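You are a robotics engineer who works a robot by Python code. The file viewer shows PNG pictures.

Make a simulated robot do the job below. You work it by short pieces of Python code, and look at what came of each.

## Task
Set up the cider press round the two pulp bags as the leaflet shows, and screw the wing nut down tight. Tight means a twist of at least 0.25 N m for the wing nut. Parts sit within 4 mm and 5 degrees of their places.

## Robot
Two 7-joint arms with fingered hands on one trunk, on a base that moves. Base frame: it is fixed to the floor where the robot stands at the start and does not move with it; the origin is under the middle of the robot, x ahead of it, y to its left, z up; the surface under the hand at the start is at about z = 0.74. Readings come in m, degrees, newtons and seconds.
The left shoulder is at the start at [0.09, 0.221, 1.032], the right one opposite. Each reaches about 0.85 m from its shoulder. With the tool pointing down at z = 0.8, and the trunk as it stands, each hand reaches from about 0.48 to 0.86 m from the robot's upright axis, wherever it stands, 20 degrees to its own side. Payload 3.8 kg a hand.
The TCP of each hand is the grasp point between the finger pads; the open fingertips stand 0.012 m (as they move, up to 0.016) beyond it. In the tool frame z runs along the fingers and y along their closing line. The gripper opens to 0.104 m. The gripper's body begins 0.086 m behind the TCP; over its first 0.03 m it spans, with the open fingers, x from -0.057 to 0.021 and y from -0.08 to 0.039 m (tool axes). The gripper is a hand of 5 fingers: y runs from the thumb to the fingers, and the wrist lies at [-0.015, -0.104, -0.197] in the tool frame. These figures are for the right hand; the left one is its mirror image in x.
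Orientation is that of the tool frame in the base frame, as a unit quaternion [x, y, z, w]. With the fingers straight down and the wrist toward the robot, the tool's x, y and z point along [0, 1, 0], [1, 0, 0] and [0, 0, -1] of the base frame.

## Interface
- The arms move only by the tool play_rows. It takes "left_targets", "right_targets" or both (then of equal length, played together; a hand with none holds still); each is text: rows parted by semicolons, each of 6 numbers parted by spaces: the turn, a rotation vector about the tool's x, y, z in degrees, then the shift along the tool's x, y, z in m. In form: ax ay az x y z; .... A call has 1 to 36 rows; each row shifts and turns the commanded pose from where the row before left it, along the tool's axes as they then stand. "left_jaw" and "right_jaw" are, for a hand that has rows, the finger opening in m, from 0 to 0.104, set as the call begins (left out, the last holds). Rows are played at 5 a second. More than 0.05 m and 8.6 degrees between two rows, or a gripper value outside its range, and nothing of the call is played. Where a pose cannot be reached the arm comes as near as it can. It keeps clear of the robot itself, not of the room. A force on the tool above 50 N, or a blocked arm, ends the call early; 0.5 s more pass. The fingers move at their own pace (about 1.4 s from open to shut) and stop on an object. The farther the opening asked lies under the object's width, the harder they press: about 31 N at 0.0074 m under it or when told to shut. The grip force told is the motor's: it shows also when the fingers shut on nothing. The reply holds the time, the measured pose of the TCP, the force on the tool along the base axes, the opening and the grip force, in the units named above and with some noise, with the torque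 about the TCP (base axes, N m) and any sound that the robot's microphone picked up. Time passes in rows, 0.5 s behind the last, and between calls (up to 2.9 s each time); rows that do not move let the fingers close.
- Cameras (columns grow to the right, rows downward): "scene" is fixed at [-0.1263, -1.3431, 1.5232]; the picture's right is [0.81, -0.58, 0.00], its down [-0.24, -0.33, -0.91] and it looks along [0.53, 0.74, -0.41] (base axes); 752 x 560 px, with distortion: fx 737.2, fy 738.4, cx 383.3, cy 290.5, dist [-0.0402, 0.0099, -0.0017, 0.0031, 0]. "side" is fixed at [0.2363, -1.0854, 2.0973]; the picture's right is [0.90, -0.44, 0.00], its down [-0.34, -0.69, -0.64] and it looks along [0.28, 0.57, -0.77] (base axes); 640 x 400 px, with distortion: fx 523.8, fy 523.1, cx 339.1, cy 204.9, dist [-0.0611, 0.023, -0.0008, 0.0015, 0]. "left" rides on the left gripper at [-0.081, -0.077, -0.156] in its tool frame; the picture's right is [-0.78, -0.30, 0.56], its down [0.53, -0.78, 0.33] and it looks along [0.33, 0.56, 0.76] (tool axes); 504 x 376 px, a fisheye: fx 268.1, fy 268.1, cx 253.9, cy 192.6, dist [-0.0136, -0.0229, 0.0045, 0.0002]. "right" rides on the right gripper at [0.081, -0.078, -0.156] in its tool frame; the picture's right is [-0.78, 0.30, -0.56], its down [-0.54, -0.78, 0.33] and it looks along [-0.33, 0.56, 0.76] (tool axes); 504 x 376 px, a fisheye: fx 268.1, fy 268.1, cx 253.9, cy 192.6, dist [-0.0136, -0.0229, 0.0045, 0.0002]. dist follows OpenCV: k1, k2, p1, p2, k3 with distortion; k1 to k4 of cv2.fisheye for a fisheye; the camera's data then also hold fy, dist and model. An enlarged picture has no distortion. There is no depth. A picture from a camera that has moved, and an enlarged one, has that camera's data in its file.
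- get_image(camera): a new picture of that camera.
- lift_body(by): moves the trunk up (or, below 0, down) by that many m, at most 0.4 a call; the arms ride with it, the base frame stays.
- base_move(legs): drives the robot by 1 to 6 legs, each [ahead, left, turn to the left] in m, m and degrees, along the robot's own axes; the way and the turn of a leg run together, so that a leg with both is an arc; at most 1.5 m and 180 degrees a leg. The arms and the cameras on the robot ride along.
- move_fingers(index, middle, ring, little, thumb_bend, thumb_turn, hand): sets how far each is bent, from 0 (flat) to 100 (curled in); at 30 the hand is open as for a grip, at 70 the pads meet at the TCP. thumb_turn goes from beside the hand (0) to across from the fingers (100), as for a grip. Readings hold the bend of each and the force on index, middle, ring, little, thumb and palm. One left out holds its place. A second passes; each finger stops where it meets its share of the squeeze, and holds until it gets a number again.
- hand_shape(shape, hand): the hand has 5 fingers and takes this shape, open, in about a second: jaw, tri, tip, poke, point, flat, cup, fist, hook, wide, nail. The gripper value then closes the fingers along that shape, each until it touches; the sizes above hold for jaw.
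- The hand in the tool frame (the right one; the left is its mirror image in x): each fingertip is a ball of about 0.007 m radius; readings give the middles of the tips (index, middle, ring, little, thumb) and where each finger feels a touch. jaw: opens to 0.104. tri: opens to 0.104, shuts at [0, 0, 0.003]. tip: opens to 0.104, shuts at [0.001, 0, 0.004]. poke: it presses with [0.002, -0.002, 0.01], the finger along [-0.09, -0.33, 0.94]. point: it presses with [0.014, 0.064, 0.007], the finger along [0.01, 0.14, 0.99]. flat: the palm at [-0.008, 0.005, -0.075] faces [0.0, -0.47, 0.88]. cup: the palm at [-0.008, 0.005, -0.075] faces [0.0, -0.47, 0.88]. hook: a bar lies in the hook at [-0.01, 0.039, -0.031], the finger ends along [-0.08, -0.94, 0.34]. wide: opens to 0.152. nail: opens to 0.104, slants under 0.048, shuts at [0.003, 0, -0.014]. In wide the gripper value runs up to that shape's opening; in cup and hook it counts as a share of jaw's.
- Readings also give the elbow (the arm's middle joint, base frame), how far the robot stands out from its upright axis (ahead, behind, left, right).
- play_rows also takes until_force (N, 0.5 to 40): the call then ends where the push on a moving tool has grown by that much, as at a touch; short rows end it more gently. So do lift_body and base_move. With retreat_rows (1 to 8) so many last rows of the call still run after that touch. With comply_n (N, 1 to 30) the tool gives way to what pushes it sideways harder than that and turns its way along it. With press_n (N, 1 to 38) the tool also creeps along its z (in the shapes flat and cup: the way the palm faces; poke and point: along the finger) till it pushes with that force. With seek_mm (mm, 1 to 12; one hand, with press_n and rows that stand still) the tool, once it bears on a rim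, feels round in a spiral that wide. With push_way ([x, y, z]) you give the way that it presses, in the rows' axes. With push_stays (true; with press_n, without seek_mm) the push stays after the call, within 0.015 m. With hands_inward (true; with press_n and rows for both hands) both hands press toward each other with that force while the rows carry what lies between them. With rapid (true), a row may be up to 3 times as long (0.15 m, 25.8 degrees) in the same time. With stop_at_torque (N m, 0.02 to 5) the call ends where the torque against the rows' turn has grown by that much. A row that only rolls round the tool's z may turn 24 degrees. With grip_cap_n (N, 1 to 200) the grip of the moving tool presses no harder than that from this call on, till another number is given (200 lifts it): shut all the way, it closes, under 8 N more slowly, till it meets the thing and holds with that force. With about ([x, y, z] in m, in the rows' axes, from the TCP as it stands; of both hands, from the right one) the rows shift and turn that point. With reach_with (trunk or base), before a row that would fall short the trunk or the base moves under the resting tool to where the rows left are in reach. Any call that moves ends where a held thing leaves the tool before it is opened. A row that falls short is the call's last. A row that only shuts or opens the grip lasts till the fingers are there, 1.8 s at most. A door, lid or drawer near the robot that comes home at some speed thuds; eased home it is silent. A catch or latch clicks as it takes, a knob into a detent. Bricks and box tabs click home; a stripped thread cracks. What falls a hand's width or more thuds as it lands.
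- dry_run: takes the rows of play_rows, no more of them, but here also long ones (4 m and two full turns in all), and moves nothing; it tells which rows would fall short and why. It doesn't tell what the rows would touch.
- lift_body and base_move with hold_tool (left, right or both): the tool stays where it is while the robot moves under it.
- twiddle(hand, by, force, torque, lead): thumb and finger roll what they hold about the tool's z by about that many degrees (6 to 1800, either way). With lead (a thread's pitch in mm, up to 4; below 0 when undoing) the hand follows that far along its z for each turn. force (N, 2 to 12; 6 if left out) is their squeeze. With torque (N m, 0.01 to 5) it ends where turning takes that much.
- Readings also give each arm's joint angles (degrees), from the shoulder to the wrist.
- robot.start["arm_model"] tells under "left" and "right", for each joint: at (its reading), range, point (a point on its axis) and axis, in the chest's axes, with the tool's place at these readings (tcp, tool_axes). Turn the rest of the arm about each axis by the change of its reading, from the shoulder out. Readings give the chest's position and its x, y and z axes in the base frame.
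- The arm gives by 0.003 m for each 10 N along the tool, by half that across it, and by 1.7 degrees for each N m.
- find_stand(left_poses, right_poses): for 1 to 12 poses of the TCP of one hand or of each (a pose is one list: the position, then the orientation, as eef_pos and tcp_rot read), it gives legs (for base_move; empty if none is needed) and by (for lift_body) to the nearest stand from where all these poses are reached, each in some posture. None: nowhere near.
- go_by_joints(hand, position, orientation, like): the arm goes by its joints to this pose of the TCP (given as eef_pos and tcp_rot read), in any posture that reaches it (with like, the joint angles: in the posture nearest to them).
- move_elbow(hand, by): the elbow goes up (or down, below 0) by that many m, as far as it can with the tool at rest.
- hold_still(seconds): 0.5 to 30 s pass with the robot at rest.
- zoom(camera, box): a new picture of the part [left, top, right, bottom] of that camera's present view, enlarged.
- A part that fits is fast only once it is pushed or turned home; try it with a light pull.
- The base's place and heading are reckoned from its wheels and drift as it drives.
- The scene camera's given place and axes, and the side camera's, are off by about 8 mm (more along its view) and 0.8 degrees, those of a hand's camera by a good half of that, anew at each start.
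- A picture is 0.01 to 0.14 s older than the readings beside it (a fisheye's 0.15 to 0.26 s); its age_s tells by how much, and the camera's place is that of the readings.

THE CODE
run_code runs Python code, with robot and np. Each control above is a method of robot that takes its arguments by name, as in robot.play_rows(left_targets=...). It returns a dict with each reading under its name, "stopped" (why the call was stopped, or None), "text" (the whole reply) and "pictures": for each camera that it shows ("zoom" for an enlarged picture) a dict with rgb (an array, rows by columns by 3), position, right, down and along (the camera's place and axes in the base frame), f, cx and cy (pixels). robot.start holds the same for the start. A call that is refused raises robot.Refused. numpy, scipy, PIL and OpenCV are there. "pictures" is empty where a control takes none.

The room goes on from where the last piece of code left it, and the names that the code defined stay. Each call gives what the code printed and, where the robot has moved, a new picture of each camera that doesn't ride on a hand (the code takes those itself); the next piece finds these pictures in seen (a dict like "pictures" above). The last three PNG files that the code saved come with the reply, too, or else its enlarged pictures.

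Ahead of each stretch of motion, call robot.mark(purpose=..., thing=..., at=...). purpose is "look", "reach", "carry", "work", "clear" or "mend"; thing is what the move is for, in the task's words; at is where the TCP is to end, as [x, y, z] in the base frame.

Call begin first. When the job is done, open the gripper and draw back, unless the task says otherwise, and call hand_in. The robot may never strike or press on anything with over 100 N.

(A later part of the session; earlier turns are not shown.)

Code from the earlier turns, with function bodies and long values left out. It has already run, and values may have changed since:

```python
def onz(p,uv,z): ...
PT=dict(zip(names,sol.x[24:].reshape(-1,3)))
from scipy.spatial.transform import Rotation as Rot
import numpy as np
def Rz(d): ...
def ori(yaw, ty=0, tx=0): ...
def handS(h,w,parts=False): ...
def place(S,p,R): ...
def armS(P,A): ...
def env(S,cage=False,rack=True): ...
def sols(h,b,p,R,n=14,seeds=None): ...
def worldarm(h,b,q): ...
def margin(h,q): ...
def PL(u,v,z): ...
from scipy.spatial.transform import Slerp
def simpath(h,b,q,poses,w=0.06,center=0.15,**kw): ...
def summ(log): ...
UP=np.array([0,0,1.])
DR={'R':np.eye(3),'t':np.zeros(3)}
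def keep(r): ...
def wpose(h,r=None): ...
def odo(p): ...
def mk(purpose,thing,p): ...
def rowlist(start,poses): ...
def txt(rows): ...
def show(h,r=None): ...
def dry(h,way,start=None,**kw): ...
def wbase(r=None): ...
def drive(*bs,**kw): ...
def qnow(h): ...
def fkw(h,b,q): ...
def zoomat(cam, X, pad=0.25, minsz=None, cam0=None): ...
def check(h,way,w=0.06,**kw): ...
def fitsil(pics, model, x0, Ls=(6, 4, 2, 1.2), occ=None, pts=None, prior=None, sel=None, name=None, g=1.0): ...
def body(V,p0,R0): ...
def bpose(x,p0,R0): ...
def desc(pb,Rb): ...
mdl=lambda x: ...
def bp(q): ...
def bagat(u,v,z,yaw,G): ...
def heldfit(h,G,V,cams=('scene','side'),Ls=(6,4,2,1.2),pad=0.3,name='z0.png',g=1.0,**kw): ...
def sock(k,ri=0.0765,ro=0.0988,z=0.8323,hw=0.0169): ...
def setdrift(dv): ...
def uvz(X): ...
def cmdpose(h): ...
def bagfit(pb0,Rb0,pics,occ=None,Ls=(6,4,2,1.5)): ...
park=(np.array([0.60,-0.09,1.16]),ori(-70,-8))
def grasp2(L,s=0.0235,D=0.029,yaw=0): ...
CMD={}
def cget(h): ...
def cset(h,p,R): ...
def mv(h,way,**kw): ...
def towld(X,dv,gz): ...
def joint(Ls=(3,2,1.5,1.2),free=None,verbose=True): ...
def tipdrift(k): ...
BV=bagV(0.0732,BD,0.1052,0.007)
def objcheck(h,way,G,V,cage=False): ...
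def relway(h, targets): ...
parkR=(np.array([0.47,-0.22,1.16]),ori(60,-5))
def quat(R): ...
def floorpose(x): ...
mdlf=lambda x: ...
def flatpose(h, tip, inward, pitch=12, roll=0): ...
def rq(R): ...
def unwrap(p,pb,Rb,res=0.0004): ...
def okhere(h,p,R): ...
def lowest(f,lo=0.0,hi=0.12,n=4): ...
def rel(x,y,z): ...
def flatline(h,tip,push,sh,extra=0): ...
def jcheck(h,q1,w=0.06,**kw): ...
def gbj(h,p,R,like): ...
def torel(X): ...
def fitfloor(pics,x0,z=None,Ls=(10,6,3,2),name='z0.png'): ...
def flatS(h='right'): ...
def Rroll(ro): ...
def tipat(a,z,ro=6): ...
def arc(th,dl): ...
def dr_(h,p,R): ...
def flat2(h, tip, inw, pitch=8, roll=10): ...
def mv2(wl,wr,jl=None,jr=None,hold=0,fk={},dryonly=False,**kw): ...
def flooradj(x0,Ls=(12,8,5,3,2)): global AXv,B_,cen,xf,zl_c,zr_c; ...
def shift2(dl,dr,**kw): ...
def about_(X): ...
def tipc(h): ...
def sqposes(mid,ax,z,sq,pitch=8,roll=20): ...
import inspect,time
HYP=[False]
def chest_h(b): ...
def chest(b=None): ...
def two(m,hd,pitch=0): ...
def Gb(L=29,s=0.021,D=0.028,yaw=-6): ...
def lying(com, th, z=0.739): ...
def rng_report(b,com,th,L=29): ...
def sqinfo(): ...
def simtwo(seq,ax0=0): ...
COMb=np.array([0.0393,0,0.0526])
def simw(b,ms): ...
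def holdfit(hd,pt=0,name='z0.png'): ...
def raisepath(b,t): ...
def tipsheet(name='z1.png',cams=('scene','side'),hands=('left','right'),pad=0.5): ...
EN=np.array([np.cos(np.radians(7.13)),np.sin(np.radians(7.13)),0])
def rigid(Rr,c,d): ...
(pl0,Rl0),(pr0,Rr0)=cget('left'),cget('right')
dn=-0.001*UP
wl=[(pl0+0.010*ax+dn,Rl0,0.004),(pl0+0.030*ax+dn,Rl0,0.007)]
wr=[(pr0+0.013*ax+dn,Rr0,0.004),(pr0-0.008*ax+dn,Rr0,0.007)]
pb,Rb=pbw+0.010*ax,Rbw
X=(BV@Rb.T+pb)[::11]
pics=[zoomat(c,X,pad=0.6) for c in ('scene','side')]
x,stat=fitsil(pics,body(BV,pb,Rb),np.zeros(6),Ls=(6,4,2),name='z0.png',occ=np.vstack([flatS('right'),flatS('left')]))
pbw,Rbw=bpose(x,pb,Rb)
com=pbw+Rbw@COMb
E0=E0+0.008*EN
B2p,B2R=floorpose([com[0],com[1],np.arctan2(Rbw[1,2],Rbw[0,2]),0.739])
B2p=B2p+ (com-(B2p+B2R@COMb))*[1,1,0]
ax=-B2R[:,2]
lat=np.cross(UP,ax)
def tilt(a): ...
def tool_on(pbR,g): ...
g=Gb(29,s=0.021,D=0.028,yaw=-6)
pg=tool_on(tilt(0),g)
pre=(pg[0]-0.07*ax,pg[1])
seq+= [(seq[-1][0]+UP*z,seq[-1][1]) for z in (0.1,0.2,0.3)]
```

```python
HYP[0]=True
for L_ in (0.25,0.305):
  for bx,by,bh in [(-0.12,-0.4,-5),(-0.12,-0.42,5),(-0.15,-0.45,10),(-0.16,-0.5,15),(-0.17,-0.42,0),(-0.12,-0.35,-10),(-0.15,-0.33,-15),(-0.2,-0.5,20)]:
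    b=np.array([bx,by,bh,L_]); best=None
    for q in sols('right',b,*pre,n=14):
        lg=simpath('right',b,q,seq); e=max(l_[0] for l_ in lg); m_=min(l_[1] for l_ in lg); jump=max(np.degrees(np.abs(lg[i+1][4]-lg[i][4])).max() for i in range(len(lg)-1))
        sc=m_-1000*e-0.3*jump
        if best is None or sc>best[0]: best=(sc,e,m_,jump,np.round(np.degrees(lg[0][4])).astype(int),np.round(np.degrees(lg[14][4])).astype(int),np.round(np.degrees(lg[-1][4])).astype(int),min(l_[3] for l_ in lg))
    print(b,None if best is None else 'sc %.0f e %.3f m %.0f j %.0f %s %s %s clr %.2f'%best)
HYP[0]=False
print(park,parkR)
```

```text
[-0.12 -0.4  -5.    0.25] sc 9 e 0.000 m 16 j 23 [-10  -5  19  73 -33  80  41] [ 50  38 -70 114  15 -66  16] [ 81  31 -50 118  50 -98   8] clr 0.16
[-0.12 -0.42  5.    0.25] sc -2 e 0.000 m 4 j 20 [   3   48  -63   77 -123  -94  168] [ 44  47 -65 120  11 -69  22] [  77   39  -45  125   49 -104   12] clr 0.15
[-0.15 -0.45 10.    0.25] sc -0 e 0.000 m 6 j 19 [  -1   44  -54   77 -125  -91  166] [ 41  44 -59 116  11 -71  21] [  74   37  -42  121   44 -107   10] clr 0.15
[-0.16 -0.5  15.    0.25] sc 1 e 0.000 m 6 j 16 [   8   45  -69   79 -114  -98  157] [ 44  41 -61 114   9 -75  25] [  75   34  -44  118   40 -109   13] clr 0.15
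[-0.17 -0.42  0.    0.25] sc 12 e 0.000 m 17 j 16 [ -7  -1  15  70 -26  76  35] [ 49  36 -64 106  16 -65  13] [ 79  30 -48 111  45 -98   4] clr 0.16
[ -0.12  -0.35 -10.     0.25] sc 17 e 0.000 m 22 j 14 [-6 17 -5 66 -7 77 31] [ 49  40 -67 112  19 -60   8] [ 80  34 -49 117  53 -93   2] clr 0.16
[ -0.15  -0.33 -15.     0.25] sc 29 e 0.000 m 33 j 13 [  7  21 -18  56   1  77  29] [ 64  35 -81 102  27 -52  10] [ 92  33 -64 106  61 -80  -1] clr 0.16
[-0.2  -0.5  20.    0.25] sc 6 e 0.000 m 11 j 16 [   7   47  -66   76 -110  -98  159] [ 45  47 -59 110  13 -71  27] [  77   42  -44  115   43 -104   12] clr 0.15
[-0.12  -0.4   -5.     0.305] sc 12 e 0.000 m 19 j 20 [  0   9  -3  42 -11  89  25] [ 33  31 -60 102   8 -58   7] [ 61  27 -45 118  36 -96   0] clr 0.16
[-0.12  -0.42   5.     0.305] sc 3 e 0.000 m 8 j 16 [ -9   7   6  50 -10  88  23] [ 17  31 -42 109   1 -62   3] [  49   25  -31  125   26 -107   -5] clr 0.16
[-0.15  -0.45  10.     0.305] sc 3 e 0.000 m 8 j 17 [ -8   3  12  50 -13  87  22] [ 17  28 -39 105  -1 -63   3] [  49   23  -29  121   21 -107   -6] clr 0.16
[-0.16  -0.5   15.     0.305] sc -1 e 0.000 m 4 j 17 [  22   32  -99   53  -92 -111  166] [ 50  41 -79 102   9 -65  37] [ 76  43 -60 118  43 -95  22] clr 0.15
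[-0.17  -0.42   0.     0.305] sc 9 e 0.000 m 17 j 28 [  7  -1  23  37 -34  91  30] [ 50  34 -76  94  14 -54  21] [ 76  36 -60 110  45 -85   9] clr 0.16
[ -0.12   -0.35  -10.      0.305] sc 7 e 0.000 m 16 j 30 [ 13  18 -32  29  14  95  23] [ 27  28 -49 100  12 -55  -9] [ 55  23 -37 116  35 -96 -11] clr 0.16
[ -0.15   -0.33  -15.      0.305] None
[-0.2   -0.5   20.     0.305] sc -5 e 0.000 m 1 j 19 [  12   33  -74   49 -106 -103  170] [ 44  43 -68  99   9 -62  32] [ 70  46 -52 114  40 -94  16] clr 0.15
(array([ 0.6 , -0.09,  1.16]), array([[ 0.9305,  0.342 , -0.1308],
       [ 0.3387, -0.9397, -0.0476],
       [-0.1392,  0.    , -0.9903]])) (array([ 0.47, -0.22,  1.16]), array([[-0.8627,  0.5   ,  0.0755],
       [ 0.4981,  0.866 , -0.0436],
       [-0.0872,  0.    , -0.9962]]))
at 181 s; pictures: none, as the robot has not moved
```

```python
SOCK={0:0,30:30,60:-120,90:-90,120:-60,150:-30,180:0,-150:30,-120:-120,-90:-90,-60:-60,-30:-30}
def sockpos(a,z): return PL(0.0877*np.cos(np.radians(a)),0.0877*np.sin(np.radians(a)),z)
def stavescore(b,verbose=False):
    HYP[0]=True; b=np.array(b); home=(np.array([0.38,0.2,1.1]),ori(6.7)); best=None
    qs=[q for q in sols('left',b,*home,n=3,seeds=[np.radians(x) for x in ([70,35,-50,100,50,-90,40],[90,40,-56,104,70,-100,53],[50,30,-40,100,30,-80,20])])]
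    for q in qs[:1]:
        res=[]
        for k in ('F0','F5','N0','N5'):
            P=np.array(PT[k]); lg=simpath('left',b,q,[(np.r_[P[:2],z],ori(6.7)) for z in (1.1,1.0,0.90,0.90)],rack=False); res.append((k,max(l_[0] for l_ in lg),min(l_[1] for l_ in lg),min(l_[3] for l_ in lg),lg[-1][4]))
        for a,yw in SOCK.items():
            ps=[(home[0]+(sockpos(a,1.15)-home[0])*t,ori(6.7+yw*t)) for t in (0.33,0.66,1)]+[(sockpos(a,z),ori(6.7+yw)) for z in (1.05,0.965)]
            lg=simpath('left',b,q,ps); res.append((a,max(l_[0] for l_ in lg),min(l_[1] for l_ in lg),min(l_[3] for l_ in lg),lg[-1][4]))
        if verbose:
            for r_ in res: print('  ',r_[0],'e%.3f m%.0f c%.3f'%r_[1:4],np.round(np.degrees(r_[4])).astype(int))
        best=(max(r_[1] for r_ in res),min(r_[2] for r_ in res),min(r_[3] for r_ in res),min(res,key=lambda r_: r_[2])[0])
    HYP[0]=False; return best
t0=time.time()
for L_ in (0.305,0.38,0.45):
    for b in [(-0.05,-0.1,7),(-0.02,-0.05,-10),(0.02,-0.15,7),(-0.02,-0.12,-10),(0.03,-0.08,-25),(0.0,-0.2,25)]:
        print(b,L_,stavescore(b+(L_,)))
print(time.time()-t0)
```

```text
(-0.05, -0.1, 7) 0.305 (np.float64(0.02712632800558398), np.float64(0.13823962280578558), np.float64(0.06334974768818374), -150)
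(-0.02, -0.05, -10) 0.305 None
(0.02, -0.15, 7) 0.305 (np.float64(0.015926071664753953), np.float64(0.0), np.float64(0.06342622278138721), 'N0')
(-0.02, -0.12, -10) 0.305 (np.float64(0.038598494348445186), np.float64(0.0), np.float64(0.0638337799444573), 'N0')
(0.03, -0.08, -25) 0.305 None
(0.0, -0.2, 25) 0.305 (np.float64(0.046734012916289265), np.float64(0.7562977163352045), np.float64(0.06343151739849581), -150)
(-0.05, -0.1, 7) 0.38 (np.float64(0.03633086099524493), np.float64(0.1071275579482013), np.float64(0.06335373214105336), -150)
(-0.02, -0.05, -10) 0.38 None
(0.02, -0.15, 7) 0.38 (np.float64(0.014084811685446104), np.float64(0.0), np.float64(0.06341911082755522), 'N0')
(-0.02, -0.12, -10) 0.38 None
(0.03, -0.08, -25) 0.38 None
(0.0, -0.2, 25) 0.38 (np.float64(0.053154732385280665), np.float64(0.4931184064959138), np.float64(0.06338245634900921), -150)
(-0.05, -0.1, 7) 0.45 (np.float64(0.05583388297146624), np.float64(0.0), np.float64(0.061739976583732044), -90)
(-0.02, -0.05, -10) 0.45 None
(0.02, -0.15, 7) 0.45 (np.float64(0.00018856677711317411), np.float64(0.16097350031104268), np.float64(0.06336428062634966), 'N0')
(-0.02, -0.12, -10) 0.45 (np.float64(0.02265136557644149), np.float64(0.0), np.float64(0.06346477672751277), 'N0')
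(0.03, -0.08, -25) 0.45 None
(0.0, -0.2, 25) 0.45 (np.float64(0.07826648041977353), np.float64(0.0), np.float64(0.06348103732010996), -90)
4.548232555389404
at 181 s; pictures: none, as the robot has not moved
```

```python
for b in [(0.02,-0.15,7,0.45),(-0.02,-0.13,7,0.38),(0.0,-0.2,25,0.38)]:
    print(b,stavescore(b,True))
```

```text
F0 e0.000 m16 c0.234 [ 18  54 -51 105  15 -50  58]
   F5 e0.000 m47 c0.289 [ 14  71 -42  72  90 -21 -15]
   N0 e0.000 m0 c0.283 [ 12  65 -57 118   4 -51  74]
   N5 e0.000 m6 c0.318 [-20  84 -23  86  97  -8 -13]
   0 e0.000 m19 c0.064 [ 48  13 -63  72  16 -65  55]
   30 e0.000 m10 c0.063 [ 48  12 -63  72   8 -83  82]
   60 e0.000 m14 c0.122 [  66    5  -60   20   91  -87 -113]
   90 e0.000 m20 c0.169 [ 46  32 -55  74  86 -68 -67]
   120 e0.000 m14 c0.173 [ 35  43 -55 100  63 -51 -20]
   150 e0.000 m9 c0.173 [ 31  42 -61 113  24 -58  35]
   180 e0.000 m7 c0.170 [ 36  29 -72 111   6 -82  73]
   -150 e0.000 m1 c0.169 [  65   11 -100   94   30  -96  120]
   -120 e0.000 m18 c0.064 [ 55   7 -66  57  87 -77 -83]
   -90 e0.000 m18 c0.067 [ 53   9 -63  61  77 -62 -55]
   -60 e0.000 m18 c0.072 [ 50  11 -61  65  57 -52 -20]
   -30 e0.000 m19 c0.069 [ 49  12 -62  69  33 -53  21]
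(0.02, -0.15, 7, 0.45) (np.float64(0.00018856677711317411), np.float64(0.16097350031104268), np.float64(0.06336428062634966), 'N0')
   F0 e0.000 m20 c0.232 [ 29  53 -52 110  23 -61  55]
   F5 e0.000 m49 c0.291 [ 24  76 -44  81  79 -29   1]
   N0 e0.000 m4 c0.284 [ 23  64 -56 125  16 -61  67]
   N5 e0.000 m32 c0.317 [ 22  93 -59  96  78 -13  14]
   0 e0.000 m22 c0.064 [ 60   9 -65  66  24 -69  54]
   30 e0.000 m10 c0.063 [ 60   8 -66  67  17 -87  81]
   60 e0.010 m2 c0.130 [  78   -5  -59    4   91  -92 -115]
   90 e0.000 m24 c0.169 [ 56  28 -55  71  87 -74 -62]
   120 e0.000 m18 c0.173 [ 46  39 -56  99  65 -59 -15]
   150 e0.000 m14 c0.173 [ 45  38 -63 113  33 -67  36]
   180 e0.000 m5 c0.170 [ 51  25 -74 110  18 -89  75]
   -150 e0.000 m0 c0.169 [ 77   7 -98  91  41 -97 117]
   -120 e0.000 m20 c0.064 [ 65   1 -65  49  90 -82 -81]
   -90 e0.000 m23 c0.067 [ 63   3 -62  54  80 -67 -53]
   -60 e0.000 m24 c0.073 [ 61   6 -61  60  62 -57 -19]
   -30 e0.000 m25 c0.069 [ 60   8 -63  64  40 -58  20]
(-0.02, -0.13, 7, 0.38) (np.float64(0.009603513875752997), np.float64(0.48772426833833804), np.float64(0.06335339378383123), -150)
   F0 e0.000 m36 c0.227 [ 42  39 -60  95  33 -55  34]
   F5 e0.000 m43 c0.287 [ 51  41 -43  45  77 -47 -33]
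   N0 e0.000 m18 c0.283 [ 33  52 -59 112  28 -55  42]
   N5 e0.000 m51 c0.315 [ 36  59 -42  69  82 -42 -25]
   0 e0.000 m18 c0.066 [ 65  -5 -71  54  31 -60  42]
   30 e0.000 m18 c0.063 [ 65  -5 -72  55  21 -76  72]
   60 e0.053 m7 c0.154 [  72   -3  -64   30   90  -93 -109]
   90 e0.000 m22 c0.169 [ 66   7 -61  45  91 -80 -80]
   120 e0.000 m35 c0.171 [ 55  25 -62  84  75 -63 -33]
   150 e0.000 m29 c0.175 [ 51  29 -68 104  44 -62  19]
   180 e0.000 m15 c0.170 [ 55  20 -78 106  22 -79  63]
   -150 e0.000 m0 c0.169 [ 65   2 -89  91  25 -97  98]
   -120 e0.000 m4 c0.063 [ 71 -19 -70  25  94 -87 -99]
   -90 e0.000 m9 c0.065 [ 68 -14 -66  34  87 -71 -71]
   -60 e0.000 m13 c0.069 [ 65 -10 -65  43  72 -57 -38]
   -30 e0.000 m16 c0.072 [ 65  -7 -68  49  51 -52   3]
(0.0, -0.2, 25, 0.38) (np.float64(0.053154732385280665), np.float64(0.4931184064959138), np.float64(0.06338245634900921), -150)
at 181 s; pictures: none, as the robot has not moved
```

```python
Gw=(-g[1].T@g[0],g[1].T)   # bag in tool
up_=tool_on(tilt(90),g); fin=bagat(0,-0.001,0.810,96.7,Gw); print(up_[0],fin[0])
def lerp(a,b,n): 
    sl=Slerp([0,1],Rot.from_matrix([a[1],b[1]])); return [(a[0]+(b[0]-a[0])*t,sl(t).as_matrix()) for t in np.linspace(0,1,n+1)[1:]]
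hi=(fin[0]+0.28*UP,fin[1]); m1=(np.array([0.45,-0.3,1.167]),hi[1])
seqA=[pre,(pg[0]-0.035*ax,pg[1])]+[tool_on(tilt(a),g) for a in np.linspace(0,90,13)]
seqB=lerp(up_,m1,6)+lerp(m1,hi,4)+lerp(hi,fin,5)
HYP[0]=True
for b in [(0.01,-0.14,7),(-0.02,-0.2,7),(0.0,-0.25,5),(0.0,-0.2,-5),(-0.03,-0.25,-5),(0.03,-0.18,0)]:
  for L_ in (0.2,0.27):
    bb=np.array(b+(L_,)); best=None
    for q in sols('right',bb,*pre,n=14):
        lg=simpath('right',bb,q,seqA); e=max(l_[0] for l_ in lg); m_=min(l_[1] for l_ in lg); jump=max(np.degrees(np.abs(lg[i+1][4]-lg[i][4])).max() for i in range(len(lg)-1))
        sc=m_-1000*e-0.3*jump
        if best is None or sc>best[0]: best=(sc,e,m_,jump,np.round(np.degrees(lg[0][4])).astype(int),np.round(np.degrees(lg[14][4])).astype(int),min(l_[3] for l_ in lg)); qe=lg[-1][4]
    print(bb,None if best is None else 'sc %.0f e %.3f m %.0f j %.0f %s %s clr %.2f'%best)
    if best and L_==0.27:
        for L2_ in (0.305,0.4): print('    ',L2_,summ(simpath('right',np.array(b+(L2_,)),qe,seqB)))
HYP[0]=False
```

```text
[ 0.3715 -0.504   0.816 ] [ 0.4772 -0.038   0.887 ]
[ 0.01 -0.14  7.    0.2 ] sc -6 e 0.003 m 0 j 10 [  -1    9   86   57  131 -113  -99] [-24   4  48 144  53 -77 -70] clr 0.15
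[ 0.01 -0.14  7.    0.27] None
[-0.02 -0.2   7.    0.2 ] sc -19 e 0.016 m 0 j 11 [   8   -4   91   72  123 -113  -96] [-17   4  34 144  39 -79 -62] clr 0.15
[-0.02 -0.2   7.    0.27] sc -3 e 0.000 m 1 j 13 [  -3   10   71   40  131 -114 -120] [-22  -4  28 135  31 -67 -72] clr 0.15
     0.305 err 0.000 marg 3 clear spindle 0.070 @14/15 end [ 43.  12. -57.  90.  34. -57. -36.]
     0.4 err 0.000 marg 12 clear spindle 0.073 @14/15 end [ 33.   5. -51.  75.  30. -46. -49.]
[ 0.   -0.25  5.    0.2 ] sc -48 e 0.043 m 0 j 17 [ -43   53  -13   81 -137 -104 -170] [ -62   71   41  144 -151   41 -172] clr 0.15
[ 0.   -0.25  5.    0.27] sc -0 e 0.000 m 5 j 16 [ -13    2   55   54  144 -107 -124] [-28  -5  16 139  22 -63 -66] clr 0.16
     0.305 err 0.000 marg 0 clear spindle 0.070 @14/15 end [ 46.   3. -62.  83.  30. -56. -32.]
     0.4 err 0.000 marg 9 clear spindle 0.072 @14/15 end [ 35.  -3. -57.  68.  26. -44. -44.]
[ 0.  -0.2 -5.   0.2] sc -8 e 0.004 m 0 j 12 [  -5    0   58   74  138 -100 -106] [-14  18  16 144  34 -75 -51] clr 0.15
[ 0.   -0.2  -5.    0.27] sc 4 e 0.000 m 8 j 14 [  -4   14   43   42  145 -107 -125] [-19  11  11 132  29 -64 -61] clr 0.16
     0.305 err 0.000 marg 9 clear spindle 0.071 @14/15 end [ 49.   2. -68.  83.  39. -54. -37.]
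     0.4 err 0.000 marg 14 clear spindle 0.073 @14/15 end [ 38.  -3. -63.  67.  35. -43. -50.]
[-0.03 -0.25 -5.    0.2 ] sc -4 e 0.000 m 0 j 13 [  14  -16   81   82  113 -112  -98] [ -6   5   4 143  18 -81 -54] clr 0.15
[-0.03 -0.25 -5.    0.27] sc 10 e 0.000 m 14 j 13 [-12  36 -18  53  21  96  27] [ -5  52 -19 129  19 -52 -10] clr 0.16
     0.305 err 0.000 marg 10 clear spindle 0.070 @14/15 end [ 60.  -8. -76.  64.  47. -45. -35.]
     0.4 err 0.000 marg 8 clear spindle 0.073 @14/15 end [ 51. -15. -75.  44.  49. -33. -50.]
[ 0.03 -0.18  0.    0.2 ] sc -29 e 0.026 m 0 j 11 [  -8    2   67   69  141 -106 -104] [-26  16  33 144  49 -70 -59] clr 0.15
[ 0.03 -0.18  0.    0.27] sc -3 e 0.000 m 2 j 14 [  -8   19   46   34  151 -113 -126] [-30   7  23 137  37 -61 -68] clr 0.16
     0.305 err 0.000 marg 3 clear spindle 0.069 @14/15 end [ 47.  14. -68.  97.  35. -56. -28.]
     0.4 err 0.000 marg 8 clear spindle 0.072 @14/15 end [ 32.   8. -62.  83.  29. -46. -42.]
at 181 s; pictures: none, as the robot has not moved
```

```python
mk('mend','pulp bag that fell to the floor',wpose('right')[0]+0.26*UP)
r=keep(robot.lift_body(by=0.26)); CMD['left']=CMD['right']=None; sqinfo(); LIFT=0.26
b=np.r_[wbase(),0.26]; SA=np.array([-0.04,-0.25,-6,0.26])
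def relpose(pR,frm,to): 
    Rr=Rz(to[2]-frm[2]); return np.r_[to[:2],0]+Rr@(pR[0]-np.r_[frm[:2],0]),Rr@pR[1]
parkL=(rel(0.30,0.42,1.06),ori(b[2]-25))
wl=[(rel(0.58,0.25,1.1),Slerp([0,1],Rot.from_matrix([wpose('left')[1],parkL[1]]))(0.45).as_matrix()),parkL]
check('left',wl); print(dry('left',wl))
preH=relpose((pre[0]+0.10*UP-0.02*ax,pre[1]),SA,b)
for q in sols('right',b,*preH,n=12):
    HYP[0]=True; lg=simpath('right',SA,q,[(pre[0]+0.05*UP,pre[1])]+seqA+seqB); HYP[0]=False
    print(np.round(np.degrees(q)),summ(lg),np.round(np.abs(np.degrees(q-qnow('right'))).max()))
```

```text
185.2 None L [0.2, 0.2, -0.7] [0.0, 0.1, 0.1] R [-0.8, 1.2, -0.4] [0.0, 0.0, 0.1]
mid [ 0.3394 -0.5728  1.0383] [0.6942 0.0094 1.0383] gap 0.15336266424904157 base [ -0.2553  -0.2145 -31.8442] [-0.26, 0.196] elbows [0.3287 0.1931 1.2388] [ 0.3312 -0.2272  1.1503]
[102.5, -3.0, -18.1, 8.4, 48.9, -92.0, 89.3] [85.8, 3.4, -30.9, 45.6, 54.1, -93.8, 121.5]
arm err 0.000 marg 5 clear rack 0.190 @9/17 end [ -10.   47.   62.  130.   87. -108.  -15.] [-0.01  0.17  1.  ]
hand {'spindle': 0.147, 'base': 0.229, 'leaflet': 0.371, 'rack': 0.205, 'wall': 0.525, 'table': 0.31} 17 rows
9 every row is in reach
left fingertips at the last pose, as now bent (base frame): [[0.264, -0.096, 1.086], [0.289, -0.092, 1.08], [0.303, -0.074, 1.085], [0.31, -0.043, 1.097], [0.219, -0.079, 1.108]]
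every row is in reach
left fingertips at the last pose, as now bent (base frame): [[0.264, -0.096, 1.086], [0.289, -0.092, 1.08], [0.303, -0.074, 1.085], [0.31, -0.043, 1.097], [0.219, -0.079, 1.108]]
[-26.  13.  30.  88. -17.  78.  57.] err 0.000 marg 10 clear spindle 0.069 @30/31 end [ 73.  -7. -82.  70.  54. -46. -28.] 172.0
[-36.  43.   4.  88.  23.  79.  28.] err 0.000 marg 8 clear spindle 0.070 @30/31 end [ 70.  -7. -79.  70.  52. -49. -30.] 173.0
[  5. -14.  71.  88. -62. 102.  85.] err 0.000 marg 1 clear spindle 0.070 @30/31 end [  64.   -9.  -71.   70. -134.   53.  145.] 196.0
[ 19. -17.  88.  88. -75. 113.  90.] err 0.000 marg 0 clear spindle 0.070 @30/31 end [  64.   -9.  -70.   70. -135.   53.  144.] 207.0
[164. 107. 136.  88.  56.  98.   7.] err 0.407 marg 0 clear table 0.158 @5/31 end [ 170.  147.  135.  125.  164.    4. -172.] 191.0
[ 19. -17.  87.  88. -74. 113.  90.] err 0.000 marg 0 clear spindle 0.070 @30/31 end [  64.   -9.  -70.   70. -135.   53.  144.] 207.0
[-35.  33.  12.  88.  10.  77.  37.] err 0.000 marg 9 clear spindle 0.069 @30/31 end [ 72.  -7. -80.  70.  53. -48. -29.] 171.0
[  19.  -17.   88.   88.  105. -113.  -90.] err 0.000 marg 0 clear spindle 0.071 @30/31 end [ 60. -11. -65.  70.  41. -56. -39.] 211.0
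at 185 s; pictures: scene, side
```

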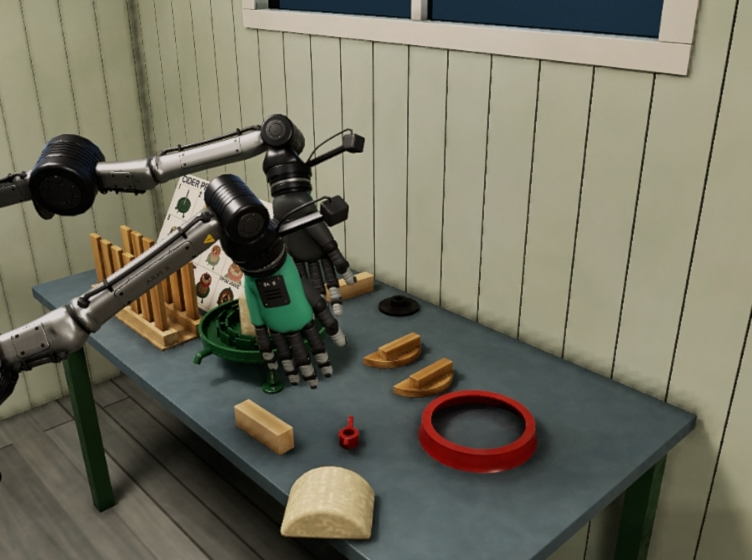

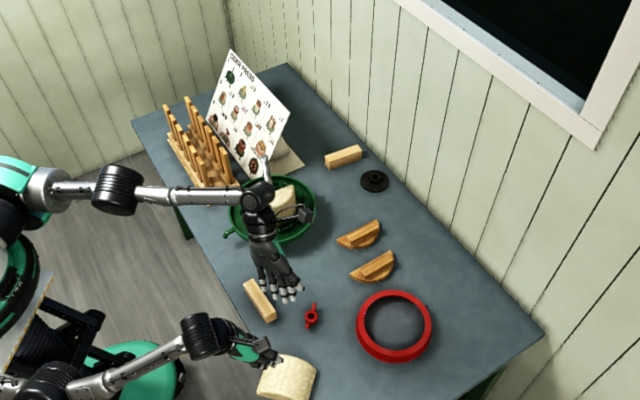

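```python
parkL=(rel(0.33,0.42,1.04),ori(b[2]-25))
qL=sols('left',b,*parkL,n=1,seeds=[np.radians([60,50,-55,120,40,-85,20])])[0]; print(np.round(np.degrees(qL))); jcheck('left',qL)
qR=sols('right',b,*preH,n=1,seeds=[np.radians([-30,28,15,88,0,77,42])])[0]; print(np.round(np.degrees(qR))); jcheck('right',qR)
for h,q1 in (('left',qL),('right',qR)):
    q0=qnow(h); print([np.round(torel(fkw(h,b,q0+(q1-q0)*t)[0]),2).tolist() for t in np.linspace(0,1,9)])
```

```text
[ 64. 128. -60. 127. 125. -48. -30.]
{'spindle': 0.087, 'base': 0.214, 'leaflet': 0.297, 'rack': 0.187, 'wall': 0.397, 'table': 0.289}
[-33.  27.  17.  88.   2.  76.  43.]
{'spindle': 0.505, 'base': 0.459, 'leaflet': 0.749, 'rack': 0.697, 'wall': 0.65, 'table': 0.107}
[[0.69, 0.03, 1.13], [0.73, 0.16, 1.17], [0.72, 0.28, 1.2], [0.68, 0.37, 1.22], [0.63, 0.43, 1.21], [0.57, 0.45, 1.18], [0.49, 0.46, 1.14], [0.42, 0.45, 1.09], [0.33, 0.42, 1.04]]
[[0.69, -0.0, 1.11], [0.74, -0.03, 1.04], [0.77, -0.1, 0.96], [0.76, -0.18, 0.89], [0.71, -0.26, 0.85], [0.64, -0.33, 0.82], [0.54, -0.38, 0.82], [0.44, -0.39, 0.84], [0.33, -0.37, 0.87]]
at 185 s; pictures: none, as the robot has not moved
```

```python
parkL=(rel(0.36,0.50,1.04),ori(b[2]-20))
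S_=sols('left',b,*parkL,n=20); S_.sort(key=lambda q: np.abs(np.degrees(q)-[60,55,-55,105,55,-75,20]).sum()); qL=S_[0]; print(np.round(np.degrees(qL))); c=jcheck('left',qL)
if c>0.05 and np.degrees(qL[1])<90:
    mk('clear','pulp bag (left hand draws back)',parkL[0]); r=gbj('left',*parkL,np.degrees(qL))
    mk('mend','pulp bag lying on the table',preH[0]); r=gbj('right',*preH,np.degrees(qR))
    r=keep(robot.hand_shape(shape='jaw',hand='right')); r=keep(robot.hand_shape(shape='tri',hand='left'))
    mk('mend','pulp bag lying on the table',pre[0]+0.10*UP-0.02*ax)
    drive(tuple(SA[:3])); CMD['left']=CMD['right']=None; show('left'); show('right')
    o=tipsheet(cams=('scene','side'),pad=0.4)
```

```text
[ 65. 120. -61. 110. 124. -53. -33.]
{'spindle': 0.051, 'base': 0.2, 'leaflet': 0.24, 'rack': 0.133, 'wall': 0.387, 'table': 0.289}
at 185 s; pictures: none, as the robot has not moved
```

```python
parkL=(rel(0.39,0.47,1.04),ori(b[2]-5,28))
S_=sols('left',b,*parkL,n=25); S_.sort(key=lambda q: np.abs(np.degrees(q)-[40,45,-40,110,55,-75,20]).sum()); print([np.round(np.degrees(q)).astype(int).tolist() for q in S_[:4]]); qL=S_[0]; c=jcheck('left',qL)
if c>0.04 and np.degrees(qL[1])<90 and margin('left',qL)>10:
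    mk('clear','pulp bag (left hand draws back)',parkL[0]); r=gbj('left',*parkL,np.degrees(qL))
    mk('mend','pulp bag lying on the table',preH[0]); r=gbj('right',*preH,np.degrees(qR))
    r=keep(robot.hand_shape(shape='jaw',hand='right')); r=keep(robot.hand_shape(shape='tri',hand='left'))
    mk('mend','pulp bag lying on the table',pre[0]+0.10*UP-0.02*ax)
    drive(tuple(SA[:3])); CMD['left']=CMD['right']=None; show('left'); show('right')
    o=tipsheet(cams=('scene','side'),pad=0.4)
```

```text
[[53, 119, -48, 133, 65, -52, 24], [36, 130, -38, 133, 68, -41, 31], [7, 41, 34, 133, 33, -104, -18], [109, 110, -92, 133, 58, -72, 12]]
{'spindle': 0.062, 'base': 0.195, 'leaflet': 0.249, 'rack': 0.157, 'wall': 0.366, 'table': 0.287}
at 185 s; pictures: none, as the robot has not moved
```

```python
for xyz in [(0.48,0.52,1.02),(0.52,0.52,1.02),(0.45,0.55,1.0),(0.5,0.48,1.02)]:
  for yw,ty in [(0,0),(0,20),(-20,10),(20,20)]:
    P=(rel(*xyz),ori(b[2]+yw,ty)); S_=[q for q in sols('left',b,*P,n=8,seeds=[np.radians(x) for x in ([50,55,-50,95,55,-75,20],[40,45,-20,95,55,-85,0],[60,65,-65,95,70,-65,10])]) if np.degrees(q[1])<85]
    S_.sort(key=lambda q:-margin('left',q)); print(xyz,yw,ty,[np.round(np.degrees(q)).astype(int).tolist() for q in S_[:2]])
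```

```text
(0.48, 0.52, 1.02) 0 0 [[7, 72, 21, 96, 73, -76, -1], [13, 66, 21, 96, 68, -81, -3]]
(0.48, 0.52, 1.02) 0 20 [[3, 74, 19, 107, 55, -76, 4], [30, 32, 26, 107, 20, -100, -27]]
(0.48, 0.52, 1.02) -20 10 [[6, 73, 22, 95, 79, -74, -24], [-39, 85, 55, 95, 91, -62, -23]]
(0.48, 0.52, 1.02) 20 20 [[23, 74, -2, 107, 43, -87, 25], [65, -15, 53, 107, 135, 85, 124]]
(0.52, 0.52, 1.02) 0 0 [[47, 83, -30, 87, 84, -64, 1], [31, 66, 3, 87, 66, -79, -4]]
(0.52, 0.52, 1.02) 0 20 [[51, 84, -37, 99, 61, -66, 9], [29, 69, -3, 99, 50, -77, 1]]
(0.52, 0.52, 1.02) -20 10 [[48, 84, -32, 87, 90, -62, -24], [31, 67, 2, 87, 73, -77, -26]]
(0.52, 0.52, 1.02) 20 20 [[71, 79, -57, 98, 50, -79, 31], [57, 76, -39, 98, 47, -82, 28]]
(0.45, 0.55, 1.0) 0 0 [[-2, 65, 34, 96, 71, -78, -8], [121, 1, 108, 96, 105, 74, 80]]
(0.45, 0.55, 1.0) 0 20 [[-6, 64, 32, 109, 51, -78, -5], [61, -5, 58, 109, 155, 98, 102]]
(0.45, 0.55, 1.0) -20 10 [[-2, 65, 34, 95, 76, -78, -31], [81, 0, 74, 95, 144, 108, 78]]
(0.45, 0.55, 1.0) 20 20 [[-2, 72, 22, 109, 43, -83, 22], [0, 70, 21, 109, 41, -85, 20]]
(0.5, 0.48, 1.02) 0 0 [[20, 68, 10, 99, 67, -79, 4], [96, -15, 84, 99, -54, -91, -81]]
(0.5, 0.48, 1.02) 0 20 [[21, 72, 1, 109, 51, -79, 9], [63, -15, 51, 109, -34, -94, -70]]
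(0.5, 0.48, 1.02) -20 10 [[18, 70, 9, 98, 74, -75, -18], [85, -12, 73, 98, -41, -103, -96]]
(0.5, 0.48, 1.02) 20 20 [[71, 81, -57, 107, 50, -83, 38], [55, 78, -40, 107, 47, -86, 35]]
at 185 s; pictures: none, as the robot has not moved
```

```python
parkL=(rel(0.50,0.52,1.03),ori(b[2]-10,5))
qL=sols('left',b,*parkL,n=1,seeds=[np.radians([40,72,-15,90,72,-72,-10])])[0]; print(np.round(np.degrees(qL))); c=jcheck('left',qL)
q0=qnow('left'); print([np.round(fkw('left',b,q0+(qL-q0)*t)[0],2).tolist() for t in np.linspace(0,1,9)])
# the parked arm during the drive
HYP[0]=True; D=[]
for t in np.linspace(0,1,12):
    bt=b+(SA-b)*t; P_,A_=worldarm('left',bt,qL); D.append(env(np.vstack([armS(P_,A_),place(handS('left',0.104),*relpose(parkL,b,bt))])))
HYP[0]=False; dd={k:round(float(min(d_[k] for d_ in D)),3) for k in D[0]}; print(dd)
```

```text
[ 19.  88.  -3.  91.  90. -63. -11.]
{'spindle': -0.016, 'base': 0.123, 'leaflet': 0.147, 'rack': 0.152, 'wall': 0.379, 'table': 0.216}
[[0.34, -0.55, 1.13], [0.42, -0.49, 1.09], [0.47, -0.4, 1.05], [0.51, -0.3, 1.02], [0.52, -0.2, 1.0], [0.52, -0.12, 1.0], [0.5, -0.06, 1.01], [0.48, -0.03, 1.02], [0.44, -0.04, 1.03]]
{'spindle': -0.006, 'base': 0.186, 'leaflet': 0.062, 'rack': 0.102, 'wall': 0.335, 'table': 0.279}
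at 185 s; pictures: none, as the robot has not moved
```

```python
def drivecheck(h,q,b0,b1):
    HYP[0]=True; D=[]
    for t in np.linspace(0,1,14):
        bt=b0+(b1-b0)*t; P_,A_=worldarm(h,bt,q); D.append(env(np.vstack([armS(P_,A_),place(handS(h,0.104),*fkw(h,bt,q))])))
    HYP[0]=False; dd={k:round(float(min(d_[k] for d_ in D)),3) for k in D[0]}; print(dd); return min(dd.values())
for xyz,yw,ty in [((0.53,0.52,1.13),-10,25),((0.55,0.5,1.14),-15,30),((0.5,0.55,1.14),-10,30)]:
    parkL=(rel(*xyz),ori(b[2]+yw,ty))
    S_=sols('left',b,*parkL,n=12,seeds=[np.radians([50,72,-15,90,72,-72,-10])]); S_.sort(key=lambda q: np.abs(np.degrees(q)-[70,65,-30,90,65,-75,0]).sum()); qL=S_[0]
    print(np.round(np.degrees(qL))); c=jcheck('left',qL); c2=drivecheck('left',qL,b,SA)
```

```text
[ 60.  73. -22.  93.  60. -83. -12.]
{'spindle': 0.064, 'base': 0.262, 'leaflet': 0.252, 'rack': 0.207, 'wall': 0.396, 'table': 0.315}
{'spindle': 0.062, 'base': 0.281, 'leaflet': 0.118, 'rack': 0.203, 'wall': 0.306, 'table': 0.33}
[ 64.  69. -26.  94.  56. -83. -16.]
{'spindle': 0.077, 'base': 0.281, 'leaflet': 0.279, 'rack': 0.209, 'wall': 0.399, 'table': 0.319}
{'spindle': 0.075, 'base': 0.291, 'leaflet': 0.123, 'rack': 0.195, 'wall': 0.292, 'table': 0.325}
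[ 50.  84. -17.  98.  64. -78. -13.]
{'spindle': 0.052, 'base': 0.24, 'leaflet': 0.218, 'rack': 0.204, 'wall': 0.384, 'table': 0.311}
{'spindle': 0.073, 'base': 0.291, 'leaflet': 0.137, 'rack': 0.211, 'wall': 0.33, 'table': 0.362}
at 185 s; pictures: none, as the robot has not moved
```

```python
parkL=(rel(0.55,0.5,1.14),ori(b[2]-15,30)); qL=np.radians([64,69,-26,94,56,-83,-16])
mk('clear','pulp bag (left hand draws back)',parkL[0]); r=gbj('left',*parkL,np.degrees(qL))
mk('mend','pulp bag lying on the table',preH[0]); r=gbj('right',*preH,np.degrees(qR))
r=keep(robot.hand_shape(shape='jaw',hand='right')); r=keep(robot.hand_shape(shape='tri',hand='left'))
c2=drivecheck('left',qnow('left'),b,SA); c3=drivecheck('right',qnow('right'),b,SA)
if min(c2,c3)>0.04:
    mk('mend','pulp bag lying on the table',pre[0]+0.10*UP-0.02*ax)
    drive(tuple(SA[:3])); CMD['left']=CMD['right']=None; show('left'); show('right')
    o=tipsheet(cams=('scene','side'),pad=0.4)
```

```text
left t=188.0 stop: None p [ 0.4756 -0.0794  1.139 ] yaw -47.2 z [ 0.367  0.342 -0.865] F [0.1, 0.0, 0.0] M [0.0, 0.0, -0.01] w 0.0957 g 0.0 [0.1, 0.0, 0.0, 0.1, 0.0, 0.1] q [65.5, 70.9, -29.2, 93.8, 57.4, -81.7, -15.5] 
   >> stops so far: 2
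Traceback (most recent call last):
  File "code134", line 3, in <module>
    mk('mend','pulp bag lying on the table',preH[0]); r=gbj('right',*preH,np.degrees(qR))
                                                        ~~~^^^^^^^^^^^^^^^^^^^^^^^^^^^^^^
  File "code78", line 8, in gbj
    r=keep(robot.go_by_joints(hand=h,position=odo(p),orientation=[float(x) for x in Rot.from_matrix(DR['R'].T@R).as_quat()],like=[float(x) for x in like])); CMD[h]=None; show(h); return r
           ~~~~~~~~~~~~~~~~~~^^^^^^^^^^^^^^^^^^^^^^^^^^^^^^^^^^^^^^^^^^^^^^^^^^^^^^^^^^^^^^^^^^^^^^^^^^^^^^^^^^^^^^^^^^^^^^^^^^^^^^^^^^^^^^^^^^^^^^^^^^^^^
Refused: it found no way there; nothing moved
at 188 s; pictures: scene, side
```

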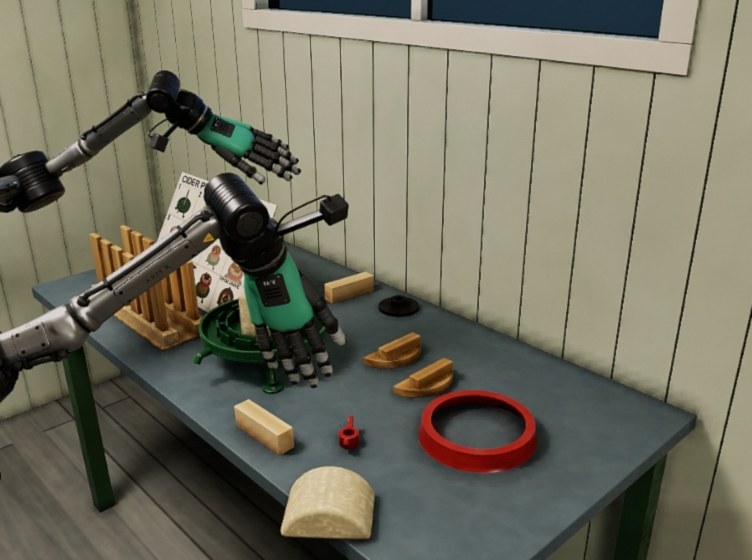

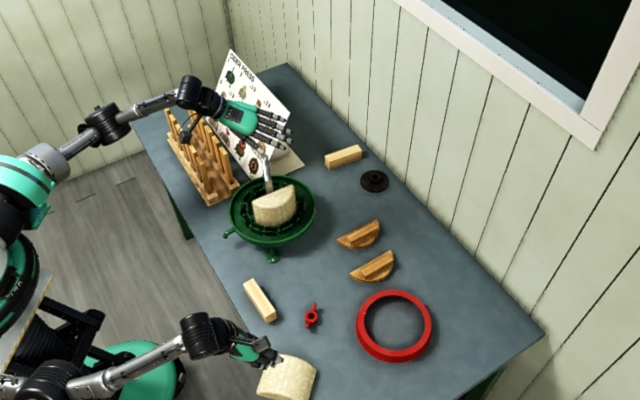

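```python
q0=qnow('right'); qm=(q0+qR)/2; qm[3]=np.radians(85); qm[0]-=np.radians(3); Pm=fkw('right',b,qm); print(np.round(np.degrees(qm)),torel(Pm[0])); c=jcheck('right',qm,w=0.104)
r=keep(robot.hand_shape(shape='jaw',hand='right'))
if c>0.05:
    r=gbj('right',*Pm,np.degrees(qm)); print(jcheck('right',qR,w=0.104)); r=gbj('right',*preH,np.degrees(qR))
    r=keep(robot.hand_shape(shape='tri',hand='left'))
    c2=drivecheck('left',qnow('left'),b,SA); c3=drivecheck('right',qnow('right'),b,SA)
    if min(c2,c3)>0.04:
        mk('mend','pulp bag lying on the table',pre[0]+0.10*UP-0.02*ax)
        drive(tuple(SA[:3])); CMD['left']=CMD['right']=None; show('left'); show('right')
        o=tipsheet(cams=('scene','side'),pad=0.4)
```

```text
[23. 15. -6. 85. 27. -9. 82.] [ 0.6943 -0.2211  0.978 ]
{'spindle': 0.501, 'base': 0.459, 'leaflet': 0.746, 'rack': 0.696, 'wall': 0.642, 'table': 0.182}
right t=192.4 stop: None p [ 0.2175 -0.769   0.9775] yaw -79.0 z [0.98  0.19  0.064] F [-0.3, 0.5, 0.2] M [0.01, -0.01, 0.01] w 0.0948 g 0.2 [0.0, 0.0, 0.0, 0.1, 0.0, 0.0] q [56.3, 50.4, -73.2, 84.6, 125.1, 33.3, 38.0] 
   >> stops so far: 2
{'spindle': 0.676, 'base': 0.566, 'leaflet': 0.872, 'rack': 0.811, 'wall': 0.802, 'table': 0.22}
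0.22
Traceback (most recent call last):
  File "code135", line 4, in <module>
    r=gbj('right',*Pm,np.degrees(qm)); print(jcheck('right',qR,w=0.104)); r=gbj('right',*preH,np.degrees(qR))
                                                                            ~~~^^^^^^^^^^^^^^^^^^^^^^^^^^^^^^
  File "code78", line 8, in gbj
    r=keep(robot.go_by_joints(hand=h,position=odo(p),orientation=[float(x) for x in Rot.from_matrix(DR['R'].T@R).as_quat()],like=[float(x) for x in like])); CMD[h]=None; show(h); return r
           ~~~~~~~~~~~~~~~~~~^^^^^^^^^^^^^^^^^^^^^^^^^^^^^^^^^^^^^^^^^^^^^^^^^^^^^^^^^^^^^^^^^^^^^^^^^^^^^^^^^^^^^^^^^^^^^^^^^^^^^^^^^^^^^^^^^^^^^^^^^^^^^
Refused: it found no way there; nothing moved
at 193 s; pictures: scene, side
```

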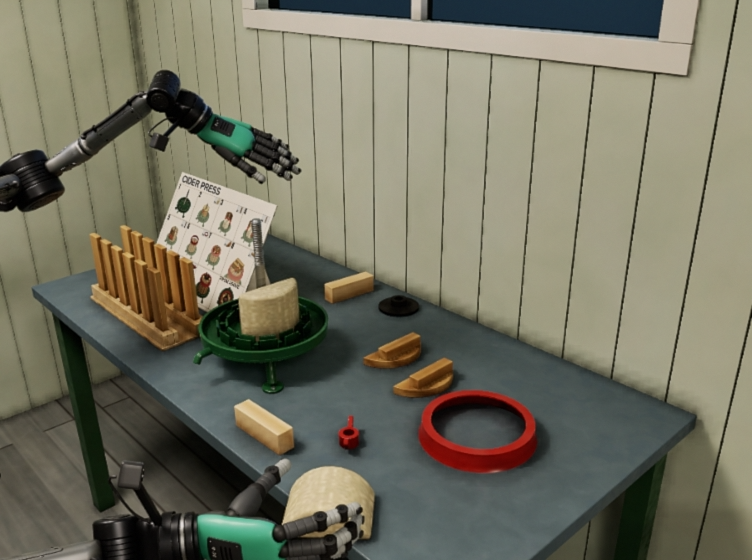

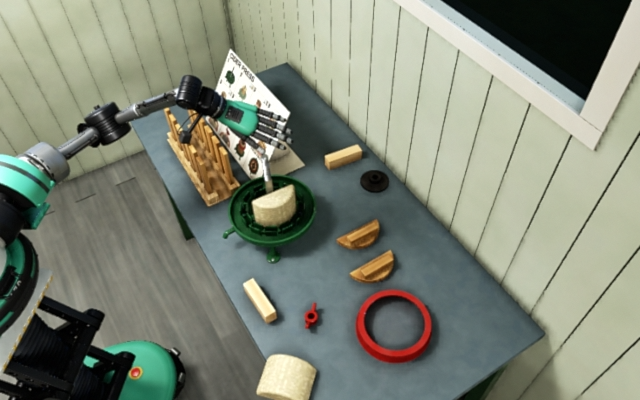

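```python
def P7(pR): return [float(x) for x in odo(pR[0])]+[float(x) for x in Rot.from_matrix(DR['R'].T@pR[1]).as_quat()]
print(dry('right',[preH]))
r_=robot.find_stand(right_poses=[P7(pre),P7(pg)]+[P7(tool_on(tilt(a),g)) for a in (30,60,90)]); print(r_['text'])
```

```text
6 every row is in reach
right fingertips at the last pose, as now bent (base frame): [[-0.17, -0.693, 0.93], [-0.17, -0.71, 0.929], [-0.176, -0.726, 0.929], [-0.196, -0.74, 0.926], [-0.178, -0.688, 0.813]]
every row is in reach
right fingertips at the last pose, as now bent (base frame): [[-0.17, -0.693, 0.93], [-0.17, -0.71, 0.929], [-0.176, -0.726, 0.929], [-0.196, -0.74, 0.926], [-0.178, -0.688, 0.813]]
legs: [[0.075, 0.0, 0.0]]
by: -0.2
at 196 s; pictures: scene, side
```

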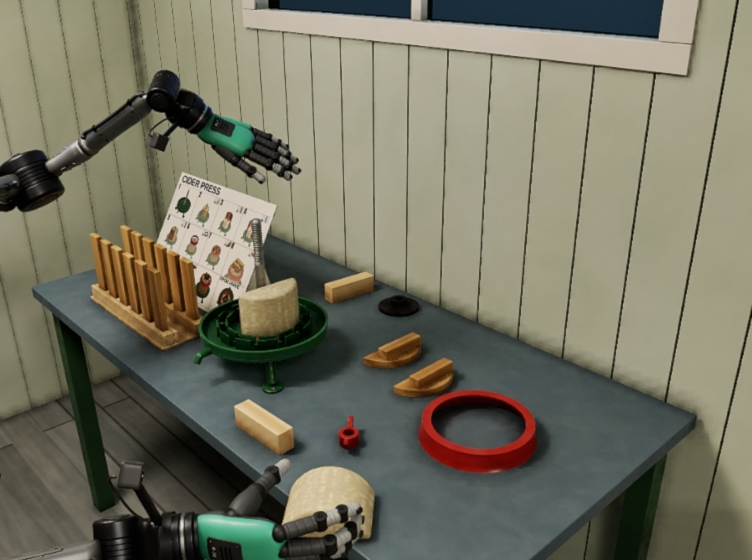

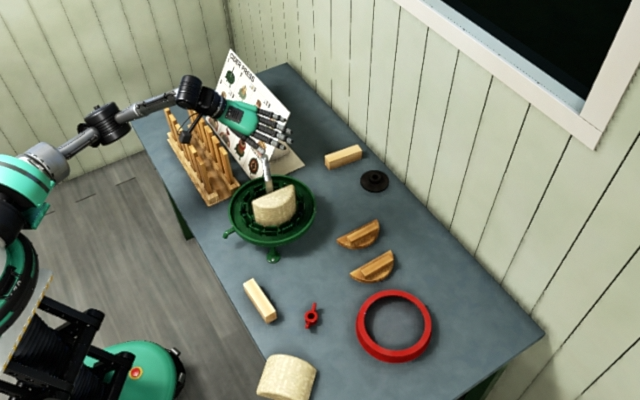

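```python
def dryposes(h,poses,start=None):
    s0=start or cget(h); rows=rowlist(s0,poses); t=robot.dry_run(**{h+'_targets':txt(rows)})['text']; return len(rows),[l for l in t.split('\n') if 'fingertips' not in l]
b=np.r_[wbase(),0.26]
for S_ in [SA,np.array([-0.08,-0.28,-8,0.26]),np.array([-0.12,-0.31,-12,0.26])]:
    full=[(pre[0]+0.10*UP-0.02*ax,pre[1]),pre,pg]+[tool_on(tilt(a),g) for a in np.linspace(0,90,7)[1:]]+lerp(up_,m1,4)+lerp(m1,hi,2)+lerp(hi,fin,3)
    T_=[relpose(p_,S_,b) for p_ in full]
    print(S_,dryposes('right',lerp(cget('right'),T_[0],6)+T_[1:]))
    HYP[0]=True; lg=simpath('right',S_,qnow('right'),lerp(relpose(cget('right'),b,S_),full[0],12)+full[1:]); HYP[0]=False
    print(summ(lg),[np.round(np.degrees(lg[i][4])).astype(int).tolist() for i in (11,13,16,19)])
```

```text
[-0.04 -0.25 -6.    0.26] (23, ['every row is in reach'])
err 0.083 marg 0 clear spindle 0.067 @28/29 end [ 114.  -20. -133.   70.  103.  -10.  -13.] [[12, 76, -78, 87, 64, 104, 3], [16, 50, -75, 62, 58, 99, 5], [16, 84, -69, 114, 75, 45, -34], [107, 65, -147, 128, 164, 41, -113]]
[-0.08 -0.28 -8.    0.26] (23, ['right hand would fall short: row 20 (row 20: joint 2 at its end (1 is at the shoulder); short by 0.008 m and 0.0 degrees; another posture of the arm reaches the last pose; with reach_with the robot looks for a place from which the rows are in reach)'])
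err 0.063 marg 0 clear spindle 0.072 @28/29 end [  88.  -23. -104.   43.   92.  -31.  -41.] [[16, 72, -76, 88, 62, 95, 2], [20, 44, -74, 60, 56, 93, 4], [20, 75, -65, 112, 77, 35, -39], [109, 50, -147, 120, 164, 38, -100]]
[ -0.12  -0.31 -12.     0.26] (23, ['right hand would fall short: row 20, 21, 22, 23 (row 20: joint 2 at its end (1 is at the shoulder); short by 0.098 m and 0.0 degrees; no clear posture reaches the last pose from here; it does with the base 0.071 m ahead and 0.071 to the left; with reach_with the robot looks for a place from which the rows are in reach)'])
err 0.096 marg 0 clear table 0.131 @3/29 end [  85.  -23. -102.   38.   87.  -29.  -43.] [[23, 64, -75, 87, 59, 85, 2], [27, 35, -74, 54, 52, 87, 6], [23, 61, -60, 106, 77, 22, -43], [110, 32, -147, 109, 164, 31, -87]]
at 201 s; pictures: scene, side
```

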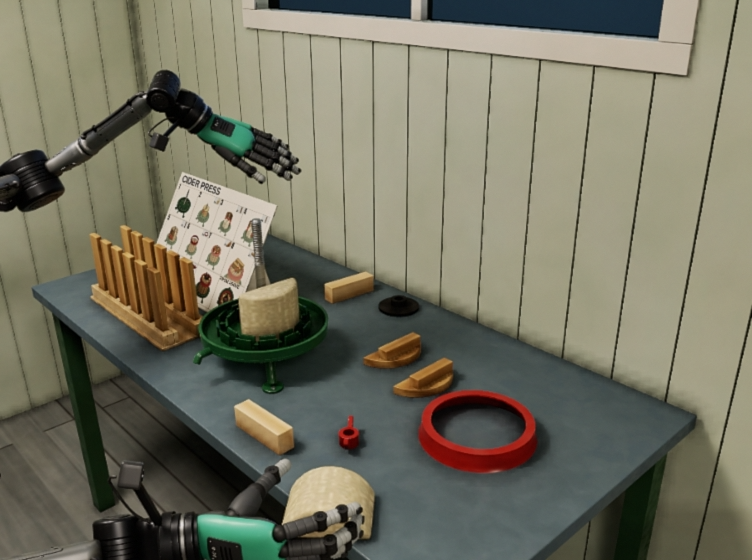

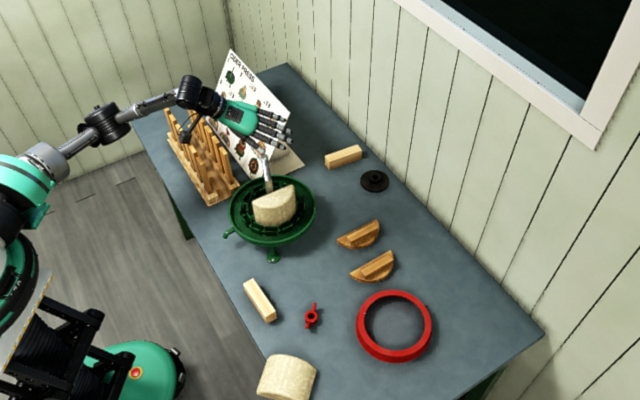

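```python
mk('mend','pulp bag lying on the table',preH[0]); r=mv('right',[preH],jaw=0.104,fk=dict(v=0.045,w=8.2))
r=keep(robot.hand_shape(shape='tri',hand='left'))
c2=drivecheck('left',qnow('left'),b,SA); c3=drivecheck('right',qnow('right'),b,SA)
if min(c2,c3)>0.04:
    mk('mend','pulp bag lying on the table',pre[0]+0.10*UP-0.02*ax)
    drive(tuple(SA[:3])); CMD['left']=CMD['right']=None; show('left'); show('right')
    o=tipsheet(cams=('scene','side'),pad=0.4)
```

```text
right t=205.5 stop: None p [-0.1703 -0.7031  0.8666] yaw -66.7 z [ 0.995 -0.081 -0.05 ] F [0.0, 0.4, -0.3] M [-0.02, 0.0, 0.01] w 0.0948 g 0.0 [0.0, 0.0, 0.0, 0.0, 0.0, 0.0] q [22.6, 76.2, -91.7, 86.8, 66.6, 105.9, 2.4] 
   >> right joints allow a turn about the tool's z of: [160.0, -220.0]
   >> stops so far: 2
{'spindle': 0.069, 'base': 0.285, 'leaflet': 0.117, 'rack': 0.202, 'wall': 0.291, 'table': 0.33}
{'spindle': 0.599, 'base': 0.478, 'leaflet': 0.775, 'rack': 0.673, 'wall': 0.755, 'table': 0.085}
[[0.2171, 0.0366, 25.84]] None [-0.0373 -0.2511 -6.6442]
left t=209.6 stop: None p [0.5634 0.185  1.1396] yaw -21.6 z [ 0.184  0.462 -0.868] F [0.5, -0.2, -0.2] M [0.0, 0.01, 0.01] w 0.1024 g 0.1 [0.0, 0.0, 0.1, 0.0, 0.1, 0.0] q [65.3, 70.9, -29.3, 93.8, 57.3, -81.5, -15.3] 
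   >> stops so far: 2
right t=209.6 stop: None p [ 0.2478 -0.6548  0.8662] yaw -40.7 z [ 0.933  0.356 -0.051] F [-0.2, 0.1, -0.6] M [0.01, -0.02, -0.04] w 0.0948 g 0.0 [0.0, 0.0, 0.0, 0.1, 0.0, 0.0] q [22.6, 76.2, -91.7, 86.9, 66.6, 105.9, 2.3] 
   >> stops so far: 2
at 212 s; pictures: scene, side
```

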